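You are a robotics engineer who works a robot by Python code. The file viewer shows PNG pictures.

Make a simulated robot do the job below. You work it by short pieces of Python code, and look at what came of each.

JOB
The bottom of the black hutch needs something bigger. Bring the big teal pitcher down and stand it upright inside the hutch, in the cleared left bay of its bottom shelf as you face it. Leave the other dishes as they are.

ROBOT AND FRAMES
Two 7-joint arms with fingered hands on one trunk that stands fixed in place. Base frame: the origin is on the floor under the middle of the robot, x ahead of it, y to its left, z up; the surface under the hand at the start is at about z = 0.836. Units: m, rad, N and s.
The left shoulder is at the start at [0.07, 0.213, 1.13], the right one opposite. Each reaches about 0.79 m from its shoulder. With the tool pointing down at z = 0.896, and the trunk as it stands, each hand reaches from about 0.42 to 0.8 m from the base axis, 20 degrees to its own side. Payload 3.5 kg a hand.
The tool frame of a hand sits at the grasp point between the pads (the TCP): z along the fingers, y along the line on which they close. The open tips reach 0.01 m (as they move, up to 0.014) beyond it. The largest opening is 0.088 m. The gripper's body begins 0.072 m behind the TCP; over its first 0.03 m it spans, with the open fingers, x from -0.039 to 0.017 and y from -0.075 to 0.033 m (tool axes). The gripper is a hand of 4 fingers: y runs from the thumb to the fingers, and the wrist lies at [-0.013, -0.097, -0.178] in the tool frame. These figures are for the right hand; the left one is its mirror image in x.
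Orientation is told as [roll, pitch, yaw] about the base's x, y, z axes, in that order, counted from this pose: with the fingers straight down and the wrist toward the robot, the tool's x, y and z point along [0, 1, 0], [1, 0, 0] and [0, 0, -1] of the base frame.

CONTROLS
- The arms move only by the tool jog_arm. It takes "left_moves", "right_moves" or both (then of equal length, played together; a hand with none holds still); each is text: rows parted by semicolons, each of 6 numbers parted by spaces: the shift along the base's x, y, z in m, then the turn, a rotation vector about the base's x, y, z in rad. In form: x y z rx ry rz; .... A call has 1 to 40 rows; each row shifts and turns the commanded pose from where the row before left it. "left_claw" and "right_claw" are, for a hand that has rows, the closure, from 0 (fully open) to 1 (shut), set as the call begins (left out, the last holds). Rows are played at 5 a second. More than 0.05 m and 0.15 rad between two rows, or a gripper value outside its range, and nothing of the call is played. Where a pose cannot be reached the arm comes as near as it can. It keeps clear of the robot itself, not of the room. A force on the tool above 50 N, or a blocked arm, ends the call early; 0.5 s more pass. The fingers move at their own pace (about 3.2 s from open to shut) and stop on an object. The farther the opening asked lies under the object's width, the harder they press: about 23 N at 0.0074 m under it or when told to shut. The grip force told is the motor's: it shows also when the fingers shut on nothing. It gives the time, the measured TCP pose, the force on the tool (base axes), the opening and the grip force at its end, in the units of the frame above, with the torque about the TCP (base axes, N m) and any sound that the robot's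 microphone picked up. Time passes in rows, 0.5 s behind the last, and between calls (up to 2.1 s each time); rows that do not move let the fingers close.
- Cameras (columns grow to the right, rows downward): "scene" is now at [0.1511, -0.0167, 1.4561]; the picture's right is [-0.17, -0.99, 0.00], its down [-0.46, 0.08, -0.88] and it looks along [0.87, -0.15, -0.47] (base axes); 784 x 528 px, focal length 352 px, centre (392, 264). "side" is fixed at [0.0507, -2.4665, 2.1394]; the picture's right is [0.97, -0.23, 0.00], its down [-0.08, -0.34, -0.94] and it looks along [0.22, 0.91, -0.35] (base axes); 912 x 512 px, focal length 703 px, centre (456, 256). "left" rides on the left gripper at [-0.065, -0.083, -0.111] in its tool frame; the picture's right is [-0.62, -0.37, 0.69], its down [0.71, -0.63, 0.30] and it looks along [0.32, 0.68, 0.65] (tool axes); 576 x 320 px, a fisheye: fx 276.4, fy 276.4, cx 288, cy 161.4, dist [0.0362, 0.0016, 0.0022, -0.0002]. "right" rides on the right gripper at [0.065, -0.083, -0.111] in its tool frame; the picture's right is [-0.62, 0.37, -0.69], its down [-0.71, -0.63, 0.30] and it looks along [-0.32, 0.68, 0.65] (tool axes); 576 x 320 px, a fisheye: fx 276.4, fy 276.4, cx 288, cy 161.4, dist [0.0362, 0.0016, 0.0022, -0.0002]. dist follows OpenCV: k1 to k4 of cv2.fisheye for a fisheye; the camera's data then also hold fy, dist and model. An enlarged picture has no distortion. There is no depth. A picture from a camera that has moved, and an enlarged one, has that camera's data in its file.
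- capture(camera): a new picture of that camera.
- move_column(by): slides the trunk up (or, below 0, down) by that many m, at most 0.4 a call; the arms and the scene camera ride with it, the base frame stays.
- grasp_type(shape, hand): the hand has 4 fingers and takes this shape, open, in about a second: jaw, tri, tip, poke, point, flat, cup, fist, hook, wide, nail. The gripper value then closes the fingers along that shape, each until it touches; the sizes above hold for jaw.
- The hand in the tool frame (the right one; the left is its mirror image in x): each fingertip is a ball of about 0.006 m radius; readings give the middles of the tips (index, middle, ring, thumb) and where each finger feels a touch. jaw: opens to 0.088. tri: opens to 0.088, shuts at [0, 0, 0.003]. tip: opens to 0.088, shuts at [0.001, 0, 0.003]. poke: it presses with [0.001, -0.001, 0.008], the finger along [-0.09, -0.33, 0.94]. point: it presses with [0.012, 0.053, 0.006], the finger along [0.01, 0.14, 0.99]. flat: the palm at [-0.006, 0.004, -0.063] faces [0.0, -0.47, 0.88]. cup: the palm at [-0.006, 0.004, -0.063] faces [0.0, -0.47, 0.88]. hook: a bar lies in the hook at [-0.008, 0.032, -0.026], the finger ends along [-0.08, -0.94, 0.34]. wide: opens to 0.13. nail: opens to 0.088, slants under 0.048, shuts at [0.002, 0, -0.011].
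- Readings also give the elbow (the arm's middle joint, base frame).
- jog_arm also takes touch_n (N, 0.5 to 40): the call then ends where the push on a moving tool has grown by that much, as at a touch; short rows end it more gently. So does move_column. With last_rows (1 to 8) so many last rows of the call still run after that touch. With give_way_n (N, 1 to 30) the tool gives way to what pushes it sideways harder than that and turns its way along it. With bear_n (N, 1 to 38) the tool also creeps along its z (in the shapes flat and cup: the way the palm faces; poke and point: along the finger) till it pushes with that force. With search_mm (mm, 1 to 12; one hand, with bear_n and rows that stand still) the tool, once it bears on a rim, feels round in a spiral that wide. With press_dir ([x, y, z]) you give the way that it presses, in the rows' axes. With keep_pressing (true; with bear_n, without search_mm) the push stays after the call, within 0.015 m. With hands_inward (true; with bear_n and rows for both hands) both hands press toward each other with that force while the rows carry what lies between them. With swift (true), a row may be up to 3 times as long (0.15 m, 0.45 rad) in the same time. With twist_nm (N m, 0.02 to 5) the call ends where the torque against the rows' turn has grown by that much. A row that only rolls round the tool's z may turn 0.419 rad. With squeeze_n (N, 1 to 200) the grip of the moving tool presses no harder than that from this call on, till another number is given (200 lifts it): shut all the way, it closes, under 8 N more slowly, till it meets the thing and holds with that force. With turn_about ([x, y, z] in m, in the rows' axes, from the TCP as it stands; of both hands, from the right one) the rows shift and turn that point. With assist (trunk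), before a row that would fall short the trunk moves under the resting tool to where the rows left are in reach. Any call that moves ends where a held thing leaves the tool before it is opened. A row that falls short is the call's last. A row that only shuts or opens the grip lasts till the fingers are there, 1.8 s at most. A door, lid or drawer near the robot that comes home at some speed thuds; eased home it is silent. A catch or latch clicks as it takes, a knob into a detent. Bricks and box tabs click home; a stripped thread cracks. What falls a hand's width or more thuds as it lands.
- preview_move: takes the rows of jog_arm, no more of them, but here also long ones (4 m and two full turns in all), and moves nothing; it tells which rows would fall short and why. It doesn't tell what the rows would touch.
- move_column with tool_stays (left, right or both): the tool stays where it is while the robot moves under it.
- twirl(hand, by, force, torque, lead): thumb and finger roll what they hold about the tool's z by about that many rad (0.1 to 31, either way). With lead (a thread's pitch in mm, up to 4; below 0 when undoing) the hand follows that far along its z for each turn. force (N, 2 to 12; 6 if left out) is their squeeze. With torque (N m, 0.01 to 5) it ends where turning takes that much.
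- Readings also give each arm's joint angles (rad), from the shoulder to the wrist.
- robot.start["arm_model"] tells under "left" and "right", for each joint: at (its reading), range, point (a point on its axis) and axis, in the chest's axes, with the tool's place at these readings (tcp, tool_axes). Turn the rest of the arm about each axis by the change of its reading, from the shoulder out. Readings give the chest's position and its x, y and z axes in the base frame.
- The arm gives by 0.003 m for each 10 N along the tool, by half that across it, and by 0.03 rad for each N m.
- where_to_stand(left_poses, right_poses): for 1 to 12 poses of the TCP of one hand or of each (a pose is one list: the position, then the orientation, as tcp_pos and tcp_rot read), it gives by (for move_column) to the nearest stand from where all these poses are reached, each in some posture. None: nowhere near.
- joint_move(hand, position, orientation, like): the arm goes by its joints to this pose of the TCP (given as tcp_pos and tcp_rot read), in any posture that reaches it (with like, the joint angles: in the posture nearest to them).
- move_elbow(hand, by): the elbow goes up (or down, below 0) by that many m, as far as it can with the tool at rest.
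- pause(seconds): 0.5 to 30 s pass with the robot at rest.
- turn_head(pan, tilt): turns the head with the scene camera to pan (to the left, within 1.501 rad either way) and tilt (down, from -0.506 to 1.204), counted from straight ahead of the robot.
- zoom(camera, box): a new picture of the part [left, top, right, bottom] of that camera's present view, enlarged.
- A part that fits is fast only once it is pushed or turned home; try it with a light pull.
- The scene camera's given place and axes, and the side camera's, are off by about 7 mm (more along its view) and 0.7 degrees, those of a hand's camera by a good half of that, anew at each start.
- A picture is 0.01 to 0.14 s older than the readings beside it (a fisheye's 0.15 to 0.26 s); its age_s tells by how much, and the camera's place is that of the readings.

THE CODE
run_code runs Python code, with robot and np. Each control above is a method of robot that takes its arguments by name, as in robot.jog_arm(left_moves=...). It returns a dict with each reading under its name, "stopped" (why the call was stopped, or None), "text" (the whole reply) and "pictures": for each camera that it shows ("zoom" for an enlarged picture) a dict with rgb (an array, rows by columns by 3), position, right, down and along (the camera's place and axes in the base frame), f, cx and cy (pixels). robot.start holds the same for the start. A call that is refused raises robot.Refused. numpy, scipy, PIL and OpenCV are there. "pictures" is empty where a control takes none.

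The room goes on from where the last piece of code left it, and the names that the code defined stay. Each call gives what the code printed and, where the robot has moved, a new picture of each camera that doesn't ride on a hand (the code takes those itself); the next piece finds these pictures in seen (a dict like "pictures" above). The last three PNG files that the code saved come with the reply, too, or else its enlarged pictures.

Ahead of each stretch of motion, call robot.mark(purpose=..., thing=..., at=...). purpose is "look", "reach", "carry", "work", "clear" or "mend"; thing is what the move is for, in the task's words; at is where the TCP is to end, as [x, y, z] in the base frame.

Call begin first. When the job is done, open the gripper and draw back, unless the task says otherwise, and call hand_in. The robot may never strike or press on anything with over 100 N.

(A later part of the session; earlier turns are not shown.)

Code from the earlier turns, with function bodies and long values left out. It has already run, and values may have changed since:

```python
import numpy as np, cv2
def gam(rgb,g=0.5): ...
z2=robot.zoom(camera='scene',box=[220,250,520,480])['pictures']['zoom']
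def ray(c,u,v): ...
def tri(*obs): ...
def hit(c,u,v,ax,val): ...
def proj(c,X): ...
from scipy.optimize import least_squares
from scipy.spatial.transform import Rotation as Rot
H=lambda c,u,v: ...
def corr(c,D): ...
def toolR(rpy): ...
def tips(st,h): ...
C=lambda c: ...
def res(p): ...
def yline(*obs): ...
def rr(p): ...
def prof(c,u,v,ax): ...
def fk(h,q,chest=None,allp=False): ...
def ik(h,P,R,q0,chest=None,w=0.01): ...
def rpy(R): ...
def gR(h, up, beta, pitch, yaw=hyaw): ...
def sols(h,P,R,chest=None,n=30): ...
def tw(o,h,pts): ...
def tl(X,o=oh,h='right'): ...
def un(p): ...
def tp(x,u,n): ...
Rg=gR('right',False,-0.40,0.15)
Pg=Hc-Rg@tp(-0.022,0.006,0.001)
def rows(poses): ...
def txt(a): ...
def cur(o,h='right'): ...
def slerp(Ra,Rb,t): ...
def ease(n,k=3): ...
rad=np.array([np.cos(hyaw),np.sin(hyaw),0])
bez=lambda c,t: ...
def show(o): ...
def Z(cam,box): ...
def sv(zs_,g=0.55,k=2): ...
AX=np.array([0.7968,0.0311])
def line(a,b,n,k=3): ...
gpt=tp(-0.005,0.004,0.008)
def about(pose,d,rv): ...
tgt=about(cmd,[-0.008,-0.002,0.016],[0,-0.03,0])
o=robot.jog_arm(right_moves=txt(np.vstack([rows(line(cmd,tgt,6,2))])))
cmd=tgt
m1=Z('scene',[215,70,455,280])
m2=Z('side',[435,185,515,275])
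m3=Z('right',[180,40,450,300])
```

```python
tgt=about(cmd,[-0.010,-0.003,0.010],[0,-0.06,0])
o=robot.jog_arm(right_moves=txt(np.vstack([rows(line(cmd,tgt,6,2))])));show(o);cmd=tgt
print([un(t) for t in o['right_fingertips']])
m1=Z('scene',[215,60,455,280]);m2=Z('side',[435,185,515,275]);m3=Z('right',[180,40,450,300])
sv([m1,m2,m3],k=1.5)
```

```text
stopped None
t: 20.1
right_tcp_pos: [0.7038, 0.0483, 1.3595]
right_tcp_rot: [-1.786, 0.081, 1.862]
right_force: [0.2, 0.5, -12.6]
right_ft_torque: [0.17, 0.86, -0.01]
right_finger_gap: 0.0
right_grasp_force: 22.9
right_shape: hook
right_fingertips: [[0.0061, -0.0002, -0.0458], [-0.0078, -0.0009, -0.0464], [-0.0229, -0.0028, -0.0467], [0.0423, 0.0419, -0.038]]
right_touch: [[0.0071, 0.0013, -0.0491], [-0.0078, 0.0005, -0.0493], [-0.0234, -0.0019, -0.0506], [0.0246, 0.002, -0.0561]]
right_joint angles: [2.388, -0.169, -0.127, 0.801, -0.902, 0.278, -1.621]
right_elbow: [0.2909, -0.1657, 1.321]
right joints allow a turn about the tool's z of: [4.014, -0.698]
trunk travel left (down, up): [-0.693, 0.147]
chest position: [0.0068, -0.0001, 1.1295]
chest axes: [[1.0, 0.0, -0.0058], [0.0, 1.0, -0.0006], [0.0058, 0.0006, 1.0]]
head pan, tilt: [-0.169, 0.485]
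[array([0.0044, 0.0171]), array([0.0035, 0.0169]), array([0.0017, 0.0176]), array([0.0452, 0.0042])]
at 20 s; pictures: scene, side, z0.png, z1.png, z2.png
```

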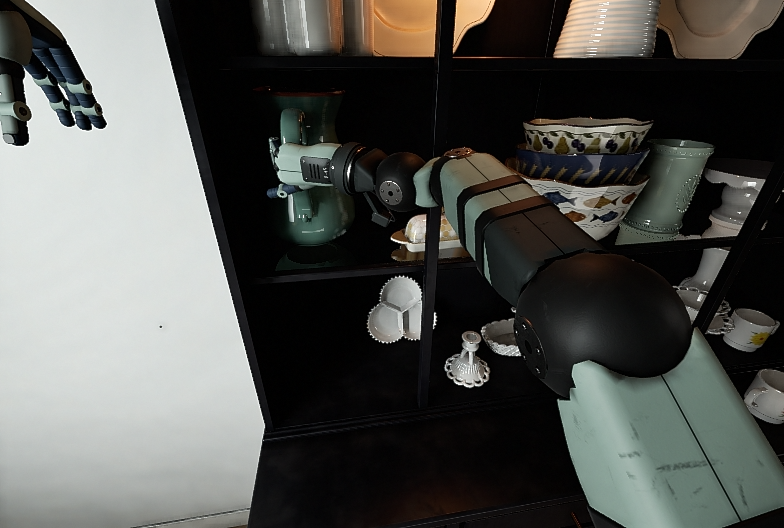

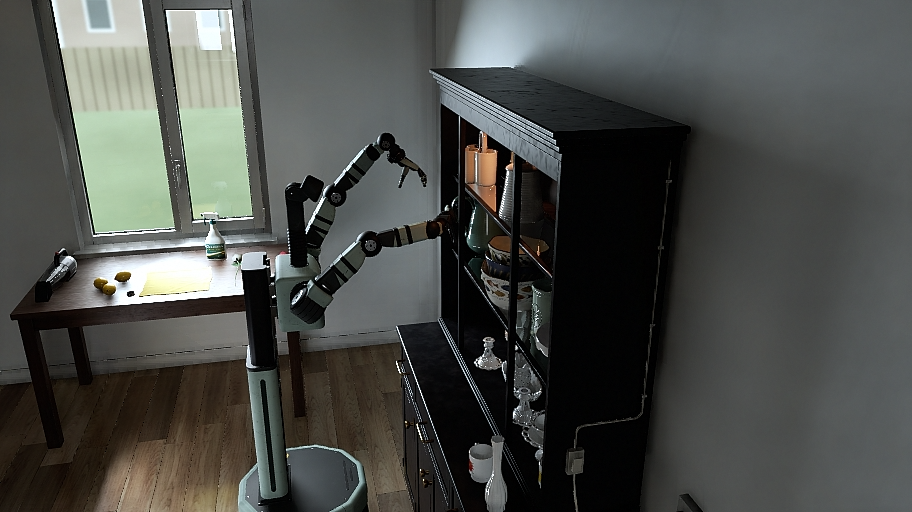

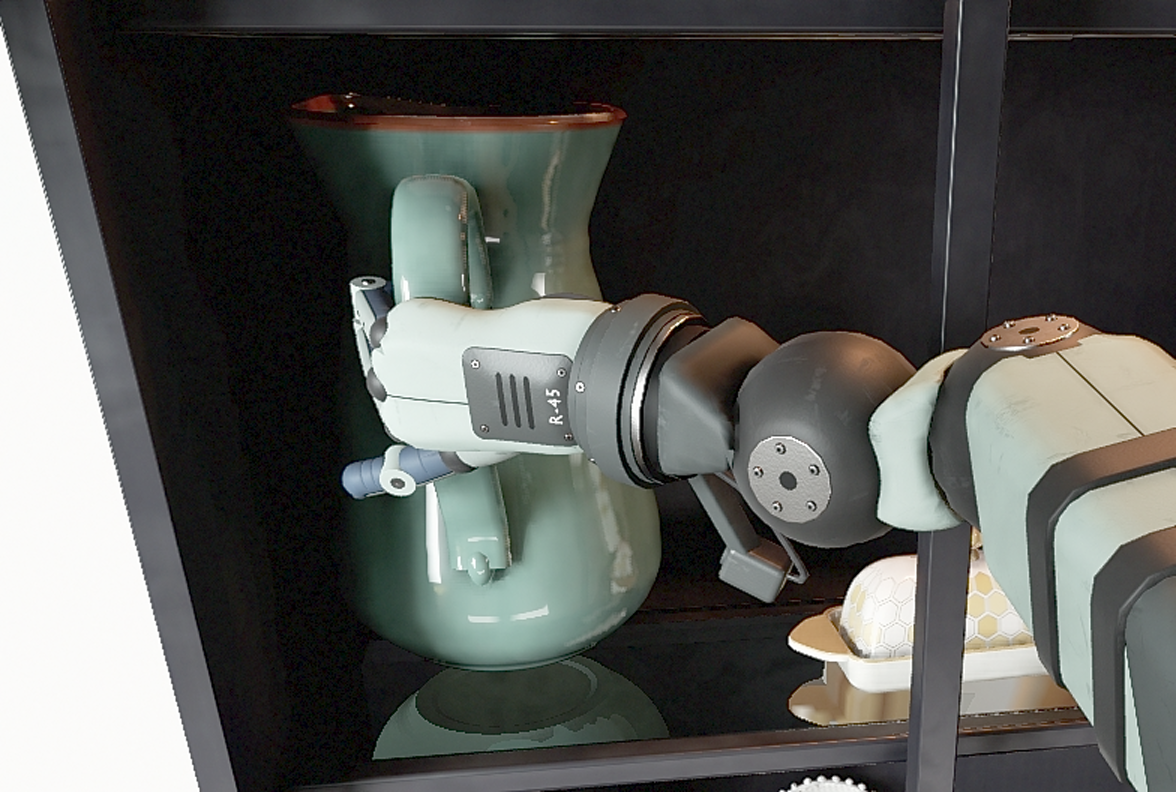

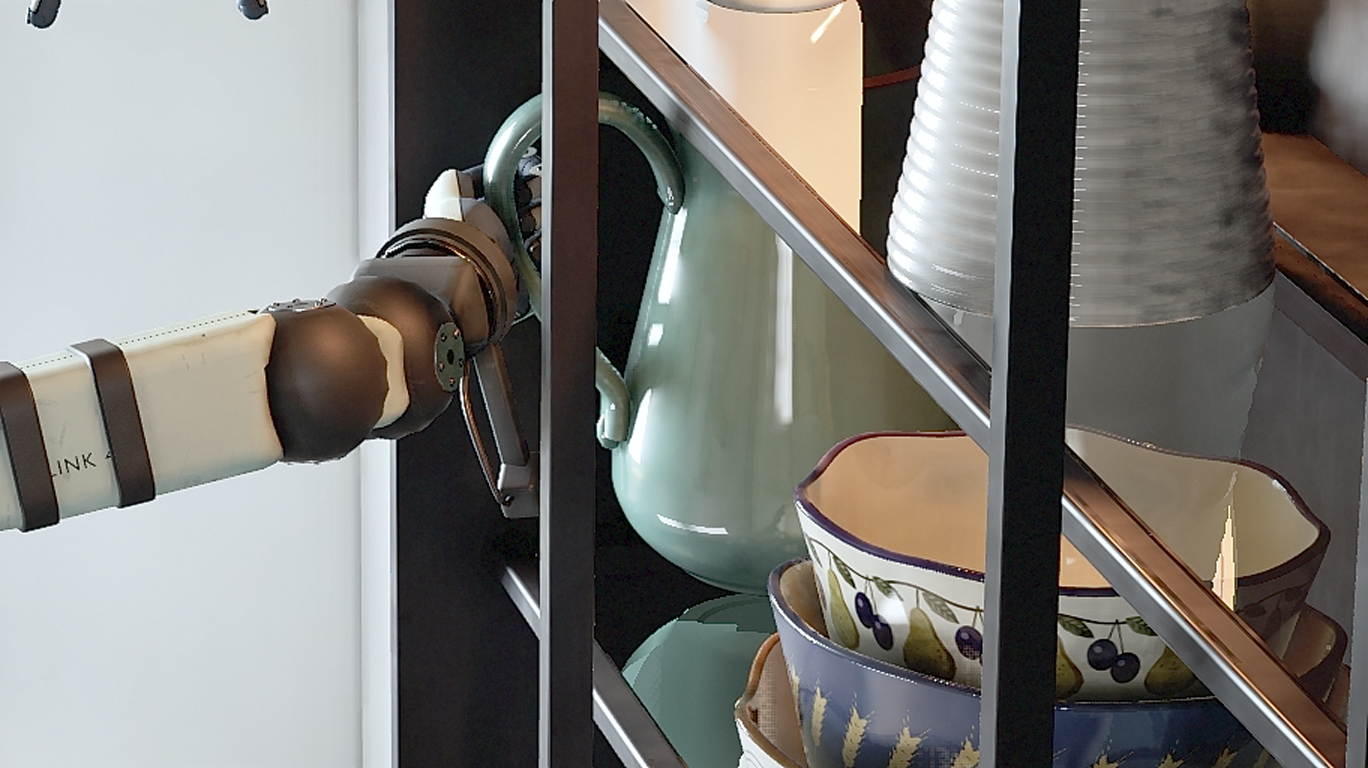

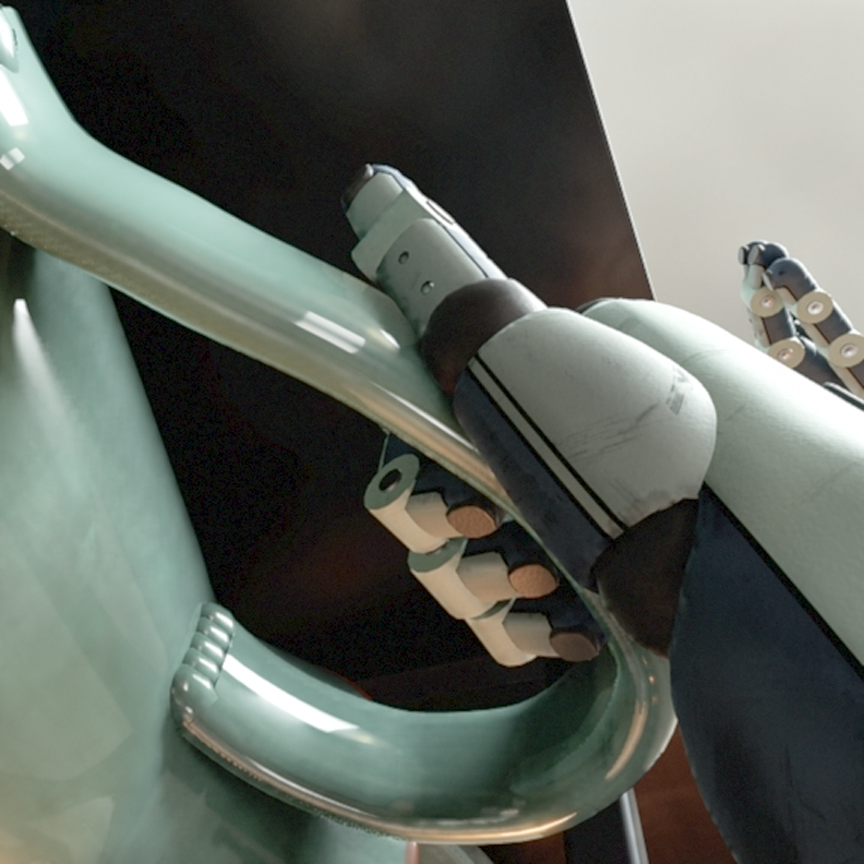

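```python
olift=o;L1,L2,L3=m1,m2,m3
O0=np.r_[AX,1.171]
M={'bead':np.array([0.7081,0.0401,1.2398])-O0,'low':np.array([0.7135,0.0281,1.2366])-O0,'up':np.array([0.7412,0.0278,1.3439])-O0}
th=np.linspace(0,2*np.pi,2000);circ=lambda r_,z:np.c_[r_*np.cos(th),r_*np.sin(th),np.full_like(th,z)]
M['rim']=circ(0.0728,0.2449);M['foot']=circ(0.054,0.0)
def fitpose(obs,x0):
    def f(p):
        R=Rot.from_rotvec(p[3:]).as_matrix();o_=[]
        for k,c,u,v in obs:
            pp,d=ray(C(c),u,v);X=np.atleast_2d(M[k])@R.T+p[:3];e=np.cross(X-pp,d);o_+=list(e[np.linalg.norm(e,axis=1).argmin()])
        return np.r_[o_,0.002*p[3:]]
    so=least_squares(f,np.r_[x0,0,0,0.]);return so.x.round(4),np.abs(so.fun).max().round(4)
Q=lambda k,c,u,v:(k,c,u/1.5,v/1.5)
pp,e=fitpose([Q('bead',m1,479,567),Q('low',m1,505,568),Q('low',m2,611,447),Q('up',m2,673,211),Q('rim',m1,289,110),Q('rim',m1,626,114),Q('rim',m1,460,123),Q('rim',m1,360,119),Q('rim',m1,560,123),Q('foot',m1,510,668),Q('foot',m2,740,592)],O0)
print(pp,e)
for n in (8,12,16,24):
    t2=about(cmd,[-0.235,-0.008,0],[0,0,0])
    print(n,robot.preview_move(right_moves=txt(rows(line(cmd,t2,n))))['text'].split('\n')[0])
q=np.array(o['right_joint angles'])
for d in np.linspace(0,0.235,9):
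    p=cmd[0]+[-d,0,0];out_=[]
    for j3 in(-0.3,0,0.3,0.6,0.9,1.2):
        def f(x):
            qq=np.r_[x[:2],j3,x[2:]];a,b=fk('right',qq);return np.r_[(a-p)*10,Rot.from_matrix(b@cmd[1].T).as_rotvec()]
        so=least_squares(f,np.r_[2.6,0,1.5,-0.6,0.3,-2.0]);out_.append(so.x[[0,1,3,5]].round(2).tolist())
    print(round(d,3),out_)
```

```text
[ 0.7819  0.0308  1.1893  0.0113 -0.0202  0.0267] 0.0023
8 every row is in reach
12 every row is in reach
16 every row is in reach
24 every row is in reach
0.0 [[2.33, -0.22, -0.92, -1.47], [2.33, -0.12, -0.86, -1.7], [2.32, -0.02, -0.75, -1.94], [2.28, 0.08, -0.58, -2.2], [2.22, 0.17, -0.38, -2.46], [2.13, 0.23, -0.16, -2.72]]
0.029 [[2.48, -0.27, -0.97, -1.55], [2.49, -0.13, -0.88, -1.78], [2.46, 0.01, -0.74, -2.01], [2.4, 0.15, -0.56, -2.25], [2.31, 0.25, -0.35, -2.49], [2.19, 0.32, -0.13, -2.72]]
0.059 [[2.6, -0.32, -1.03, -1.62], [2.61, -0.14, -0.91, -1.83], [2.58, 0.03, -0.74, -2.06], [2.5, 0.19, -0.54, -2.29], [2.39, 0.32, -0.32, -2.51], [2.24, 0.39, -0.11, -2.72]]
0.088 [[2.71, -0.36, -1.09, -1.67], [2.72, -0.16, -0.94, -1.87], [2.68, 0.05, -0.74, -2.09], [2.59, 0.23, -0.52, -2.31], [2.46, 0.37, -0.29, -2.52], [2.3, 0.45, -0.08, -2.7]]
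0.118 [[2.8, -0.4, -1.15, -1.71], [2.82, -0.17, -0.96, -1.91], [2.78, 0.06, -0.74, -2.12], [2.68, 0.26, -0.5, -2.32], [2.53, 0.41, -0.27, -2.51], [2.35, 0.5, -0.05, -2.68]]
0.147 [[2.9, -0.44, -1.21, -1.75], [2.92, -0.19, -0.99, -1.93], [2.87, 0.07, -0.74, -2.13], [2.76, 0.29, -0.48, -2.32], [2.6, 0.45, -0.24, -2.5], [2.41, 0.55, -0.02, -2.65]]
0.176 [[2.99, -0.48, -1.27, -1.78], [3.02, -0.21, -1.02, -1.94], [2.97, 0.07, -0.74, -2.13], [2.84, 0.31, -0.46, -2.31], [2.67, 0.48, -0.21, -2.47], [2.47, 0.58, 0.01, -2.61]]
0.206 [[3.08, -0.52, -1.33, -1.81], [3.12, -0.23, -1.05, -1.95], [3.06, 0.08, -0.73, -2.12], [2.93, 0.33, -0.43, -2.29], [2.75, 0.51, -0.18, -2.43], [2.54, 0.61, 0.04, -2.56]]
0.235 [[3.18, -0.56, -1.39, -1.83], [3.22, -0.26, -1.08, -1.95], [3.16, 0.07, -0.73, -2.1], [3.02, 0.35, -0.41, -2.25], [2.83, 0.53, -0.14, -2.38], [2.61, 0.63, 0.08, -2.49]]
at 20 s; pictures: scene, side
```

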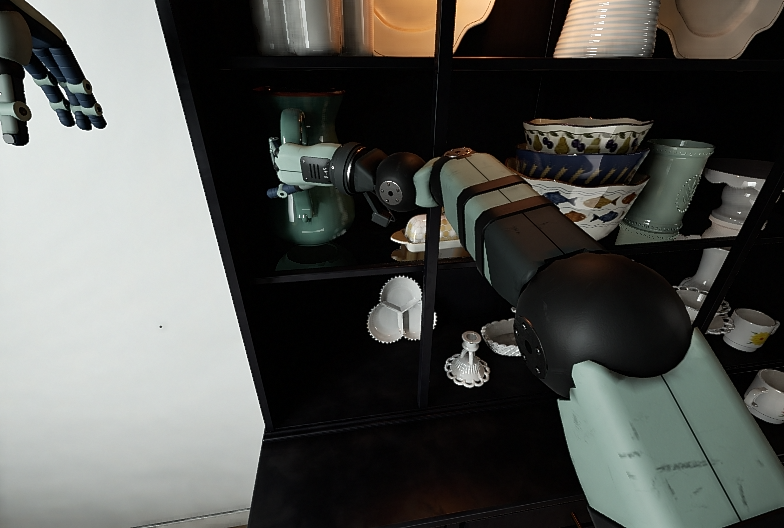

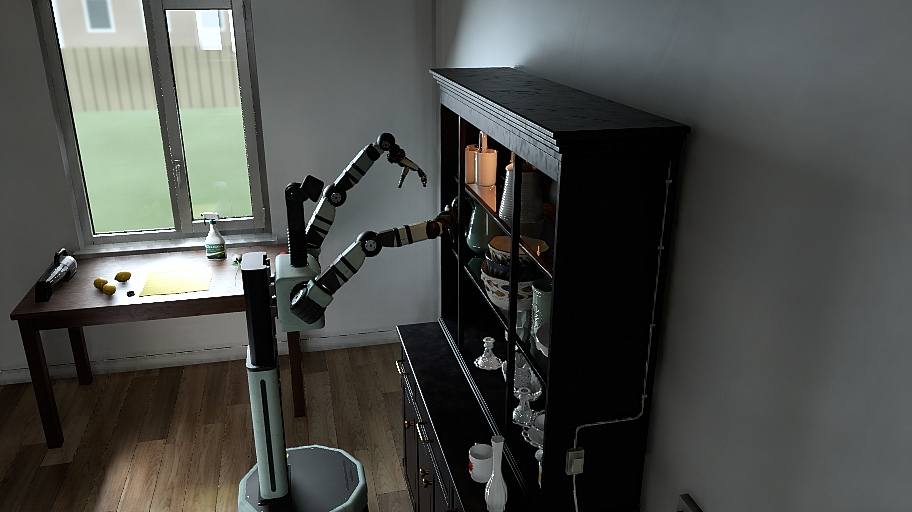

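```python
robot.mark(purpose='carry',thing='big teal pitcher',at=[0.695,0.04,1.03])
tgt=about(cmd,[-0.12,-0.006,0],[0,0,0])
o=robot.jog_arm(right_moves=txt(rows(line(cmd,tgt,10,3))));show(o);cmd=tgt
t2=about(cmd,[-0.12,-0.002,0],[0,0,0])
print(robot.preview_move(right_moves=txt(rows(line(cmd,t2,10))))['text'])
m2=Z('side',[410,175,510,285]);m3=Z('right',[180,40,450,300]);m1=Z('left',[330,0,576,200])
sv([m1,m2,m3],k=1.5)
```

```text
stopped None
t: 22.6
right_tcp_pos: [0.5819, 0.0405, 1.3595]
right_tcp_rot: [-1.792, 0.082, 1.862]
right_force: [1.1, -0.5, -12.2]
right_ft_torque: [0.25, 0.86, -0.05]
right_finger_gap: 0.0
right_grasp_force: 23.2
right_shape: hook
right_fingertips: [[0.0061, -0.0002, -0.0458], [-0.0078, -0.0009, -0.0464], [-0.0229, -0.0028, -0.0467], [0.0423, 0.0419, -0.038]]
right_touch: [[0.007, 0.0006, -0.0492], [-0.0085, 0.001, -0.0504], [-0.0227, -0.0028, -0.0494], [0.025, 0.0026, -0.0559]]
right_joint angles: [2.861, -0.154, -0.002, 1.59, -0.984, 0.422, -1.941]
right_elbow: [0.1816, -0.1691, 1.4]
right joints allow a turn about the tool's z of: [4.887, -0.524]
trunk travel left (down, up): [-0.693, 0.147]
chest position: [0.0053, 0.0009, 1.1283]
chest axes: [[1.0, 0.0, -0.0047], [0.0, 1.0, -0.0003], [0.0047, 0.0003, 1.0]]
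head pan, tilt: [-0.169, 0.485]
every row is in reach
right fingertips at the last pose, as now bent (base frame): [[0.42, 0.025, 1.345], [0.416, 0.025, 1.358], [0.413, 0.023, 1.373], [0.424, 0.068, 1.307]]
at 23 s; pictures: scene, side, z0.png, z1.png, z2.png
```

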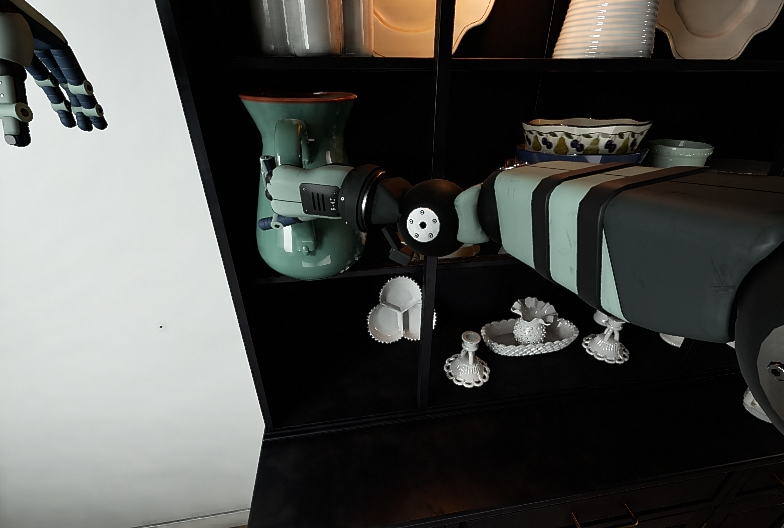

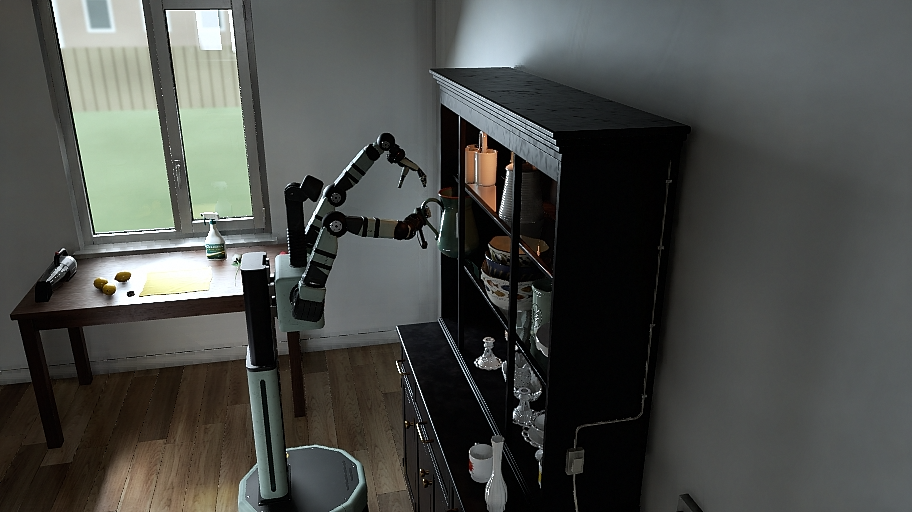

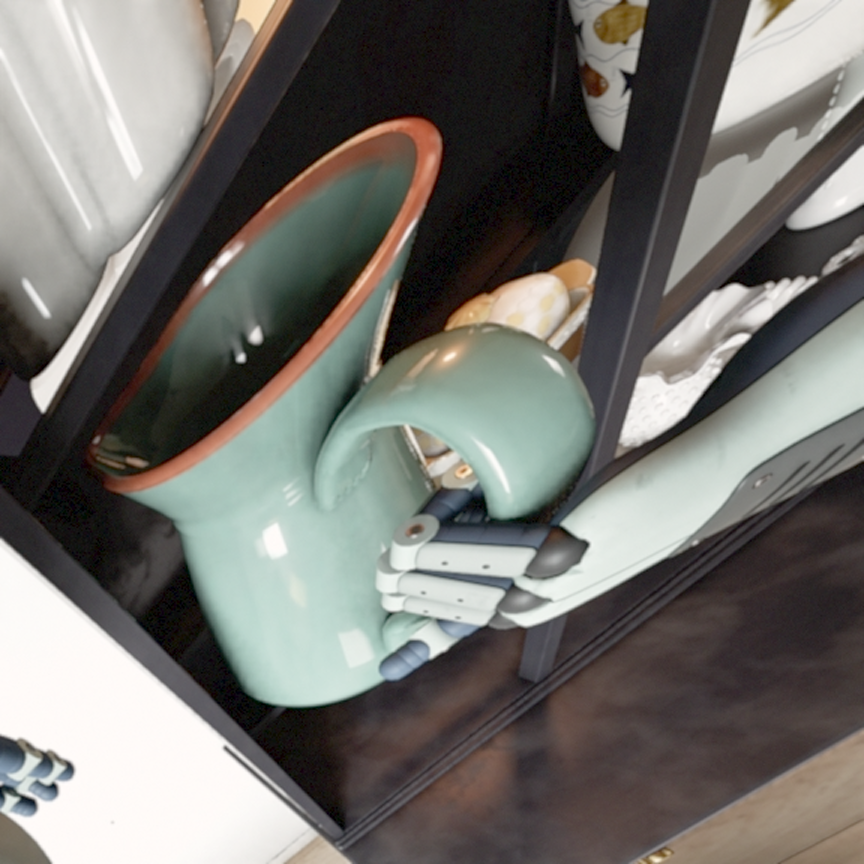

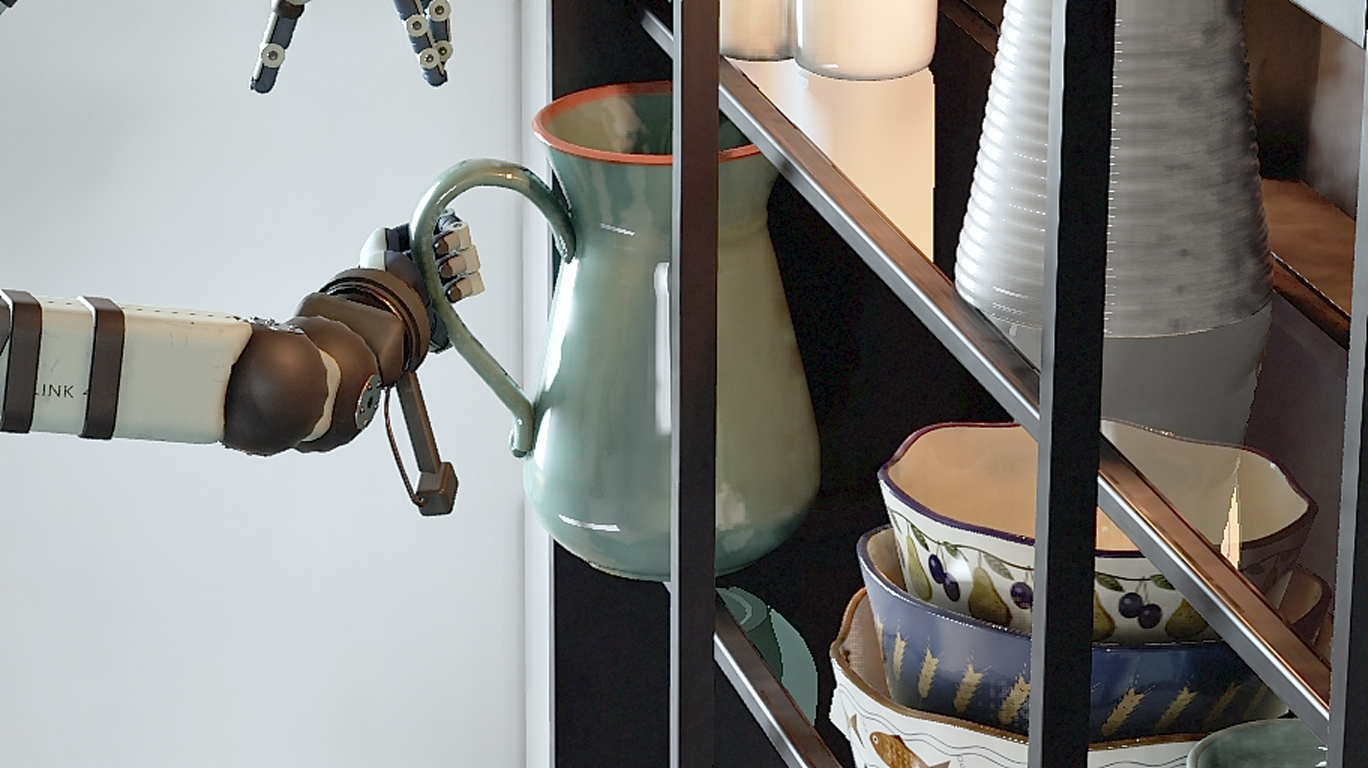

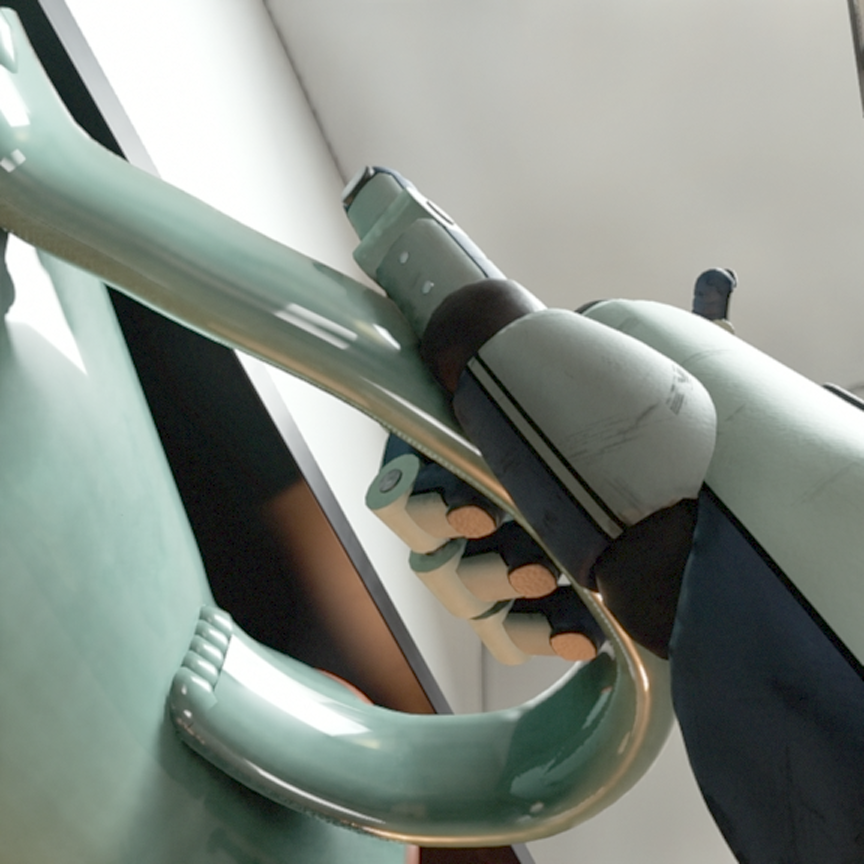

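```python
tgt=about(cmd,[-0.102,-0.002,0],[0,0,0])
A=rows(line(cmd,tgt,12,3))
pv=robot.preview_move(right_moves=txt(A))['text'];print(pv)
assert pv.startswith('every row')
o=robot.jog_arm(right_moves=txt(A));show(o);cmd=tgt
m2=Z('side',[400,175,500,285]);m3=Z('right',[180,40,450,300]);m1=Z('scene',[180,70,450,330])
sv([m1,m2,m3],k=1.5)
```

```text
every row is in reach
right fingertips at the last pose, as now bent (base frame): [[0.438, 0.025, 1.345], [0.434, 0.025, 1.358], [0.431, 0.023, 1.373], [0.442, 0.068, 1.307]]
stopped None
t: 26.1
right_tcp_pos: [0.4798, 0.0394, 1.3612]
right_tcp_rot: [-1.79, 0.082, 1.864]
right_force: [0.0, 0.9, -12.0]
right_ft_torque: [0.24, 0.83, -0.03]
right_finger_gap: 0.0
right_grasp_force: 23.6
right_shape: hook
right_fingertips: [[0.0061, -0.0002, -0.0458], [-0.0078, -0.0009, -0.0464], [-0.0229, -0.0028, -0.0467], [0.0423, 0.0419, -0.038]]
right_touch: [[0.0071, 0.0006, -0.0485], [-0.0079, -0.0004, -0.0493], [-0.0233, -0.0018, -0.0503], [0.0247, 0.0014, -0.0574]]
right_joint angles: [2.972, 0.419, 0.646, 2.037, -0.365, 0.307, -2.306]
right_elbow: [0.1393, -0.3155, 1.3951]
right joints allow a turn about the tool's z of: [1.571, -1.047]
trunk travel left (down, up): [-0.693, 0.147]
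chest position: [0.0043, 0.0005, 1.1293]
chest axes: [[1.0, 0.0, -0.0041], [0.0, 1.0, 0.0], [0.0041, 0.0, 1.0]]
head pan, tilt: [-0.169, 0.485]
at 26 s; pictures: scene, side, z0.png, z1.png, z2.png
```

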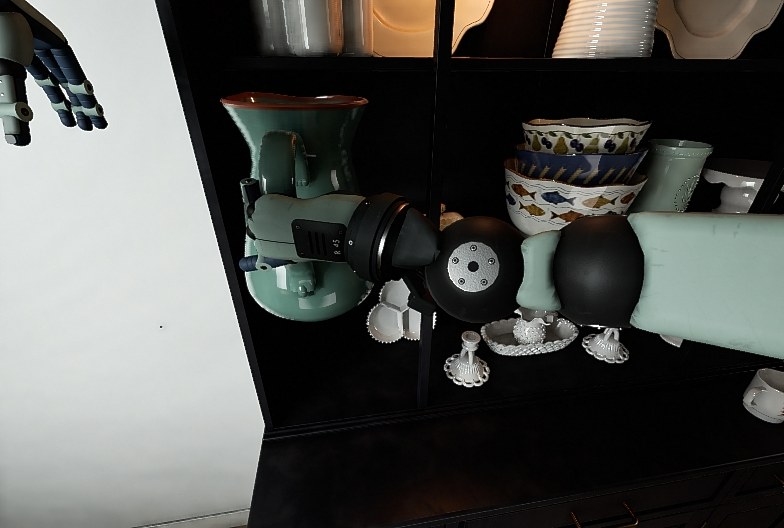

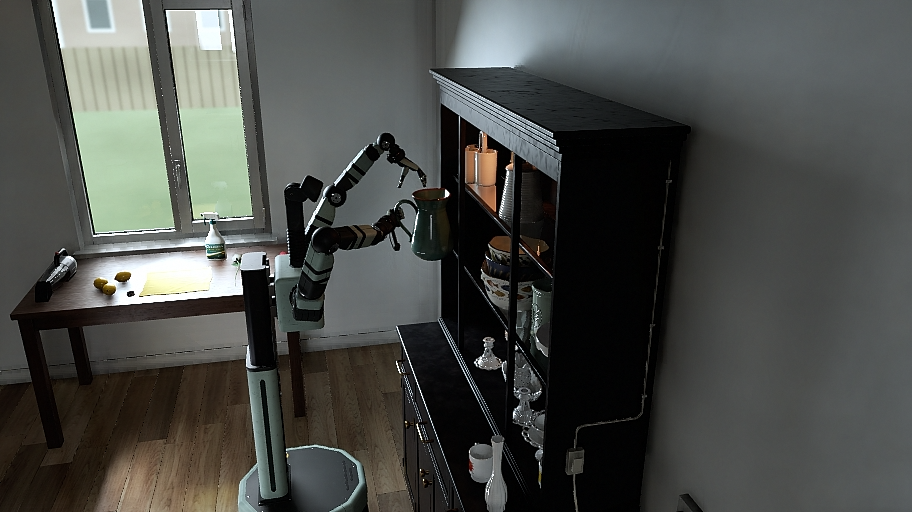

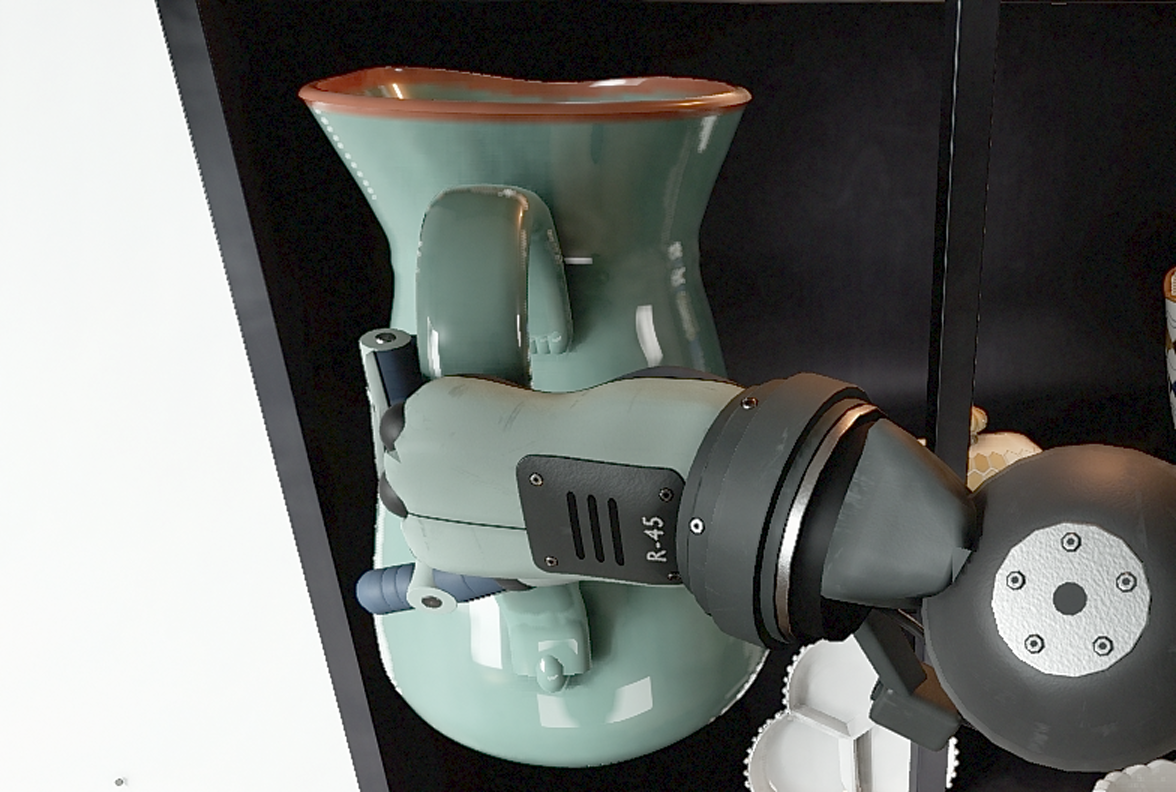

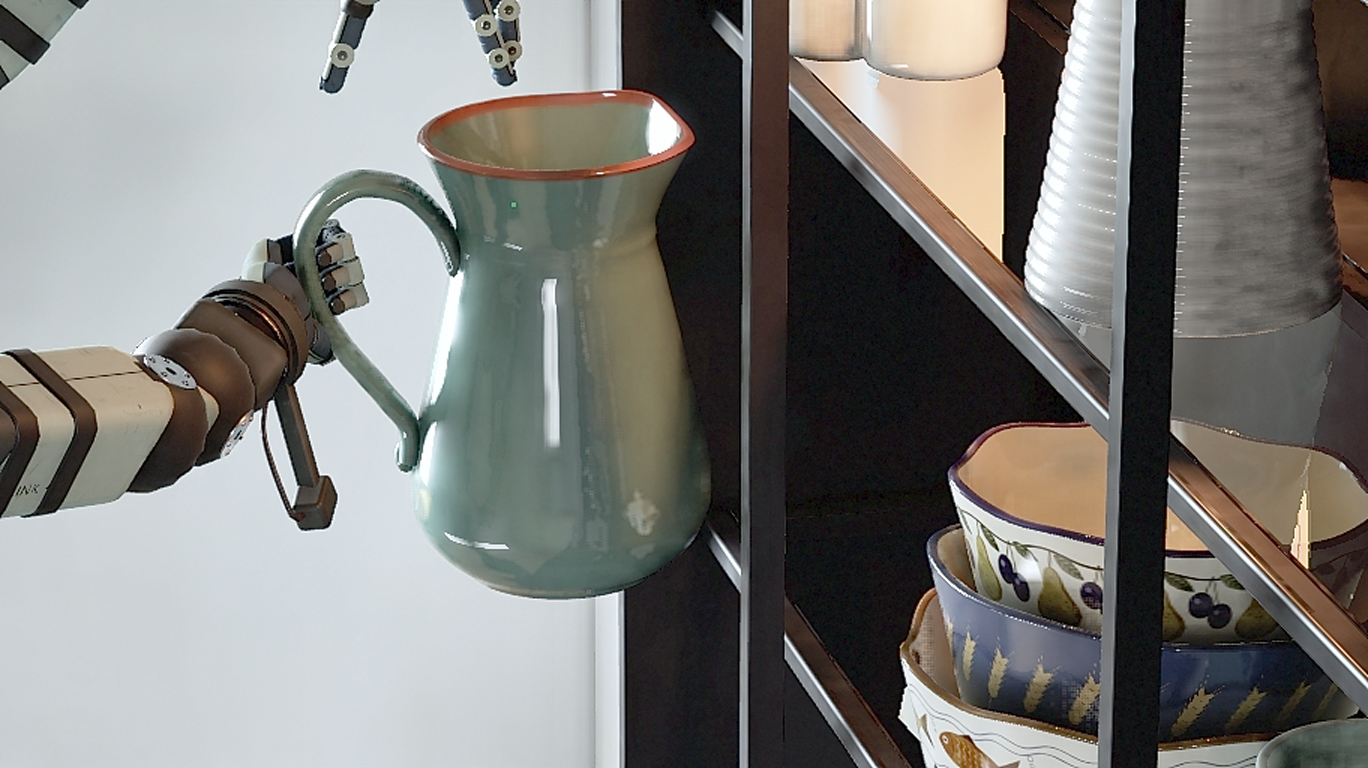

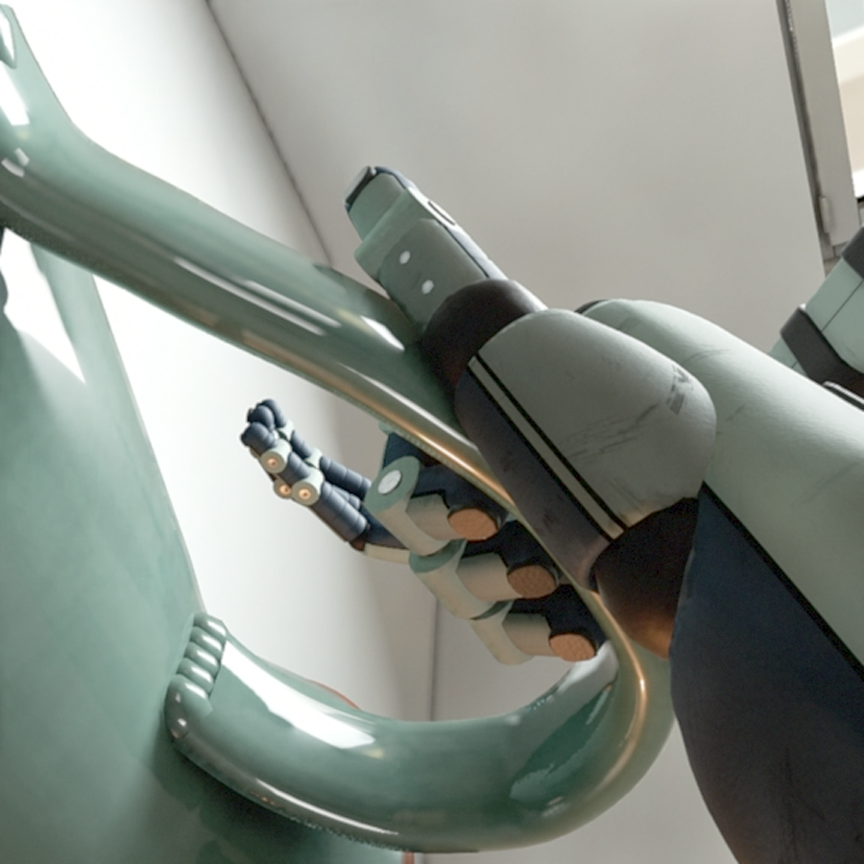

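```python
oout=o;U1,U2,U3=m1,m2,m3
M['belly']=circ(0.081,0.047)
pp,e=fitpose([Q('bead',m1,550,673),Q('low',m1,587,674),Q('up',m1,566,352),Q('low',m2,406,471),Q('up',m2,452,275),Q('rim',m1,299,94),Q('rim',m1,751,96),Q('rim',m1,520,115),Q('rim',m1,400,110),Q('rim',m1,650,111),Q('rim',m2,418,139),Q('rim',m2,540,175),Q('foot',m2,565,598),Q('belly',m2,710,485),Q('belly',m2,414,495)],O0+[-0.24,0,0.02])
print(pp,e)
print('spout',hit(C(m2),694/1.5,138/1.5,1,0.0),hit(C(m2),694/1.5,138/1.5,1,0.02),'high lip',tri((C(m1),395/1.5,68/1.5),(C(m2),635/1.5,90/1.5)))
# white dish at the back of the bottom bay
print('dish left',tri((C(z2),385,168),(C(L1),0,0)) if False else [hit(C(z2),385,168,0,x) for x in(0.82,0.83,0.84)])
print('dish top',[hit(C(z2),465,60,0,x) for x in(0.85,0.87)])
```

```text
[ 0.5592  0.0174  1.1895  0.0089 -0.0124 -0.0072] 0.0019
spout [0.6307 0.     1.4324] [0.6354 0.02   1.4267] high lip (array([0.6143, 0.0705, 1.4406]), [0.0008, 0.0008])
dish left [array([ 0.82  , -0.0667,  0.935 ]), array([ 0.83  , -0.0675,  0.9272]), array([ 0.84  , -0.0683,  0.9194])]
dish top [array([ 0.85  , -0.1559,  1.0397]), array([ 0.87  , -0.1599,  1.0278])]
at 26 s; pictures: none, as the robot has not moved
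```

```python
robot.mark(purpose='carry',thing='big teal pitcher',at=[0.693,0.041,1.032])
o=robot.move_column(by=-0.307);print(o['text']);cmd=(cmd[0]+[0,0,-0.307],cmd[1])
m2=Z('side',[395,250,505,375]);m3=Z('right',[180,40,450,300]);m1=Z('scene',[180,40,450,340])
sv([m1,m2,m3],k=1.5)
```

```text
t: 30.4
left_tcp_pos: [0.5185, 0.2179, 1.109]
left_tcp_rot: [0.002, 0.003, 0.0]
left_force: [-0.2, 0.4, 0.0]
left_ft_torque: [-0.02, 0.02, 0.01]
left_finger_gap: 0.0875
left_grasp_force: 0.1
left_shape: jaw
left_fingertips: [[-0.0046, 0.0493, 0.0013], [0.008, 0.0502, 0.003], [0.0221, 0.0502, 0.0001], [0.0003, -0.0503, 0.001]]
left_joint angles: [2.751, 0.066, -0.026, 0.503, -0.333, -1.602, 0.264]
left_elbow: [0.2076, 0.2326, 1.0858]
right_tcp_pos: [0.4791, 0.0391, 1.054]
right_tcp_rot: [-1.792, 0.082, 1.864]
right_force: [0.5, -0.5, -12.8]
right_ft_torque: [0.24, 0.88, -0.01]
right_finger_gap: 0.0
right_grasp_force: 22.9
right_shape: hook
right_fingertips: [[0.0061, -0.0002, -0.0458], [-0.0078, -0.0009, -0.0464], [-0.0229, -0.0028, -0.0467], [0.0423, 0.0419, -0.038]]
right_touch: [[0.0077, 0.0004, -0.0488], [-0.0075, 0.0001, -0.0498], [-0.0225, -0.0011, -0.0502], [0.024, 0.0012, -0.0569]]
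right_joint angles: [2.965, 0.422, 0.654, 2.037, -0.36, 0.309, -2.311]
right_elbow: [0.1415, -0.3162, 1.0928]
trunk travel left (down, up): [-0.386, 0.454]
chest position: [0.0031, 0.0001, 0.822]
chest axes: [[1.0, 0.0, -0.004], [0.0, 1.0, -0.0001], [0.004, 0.0001, 1.0]]
head pan, tilt: [-0.169, 0.485]
at 30 s; pictures: scene, side, z0.png, z1.png, z2.png
```

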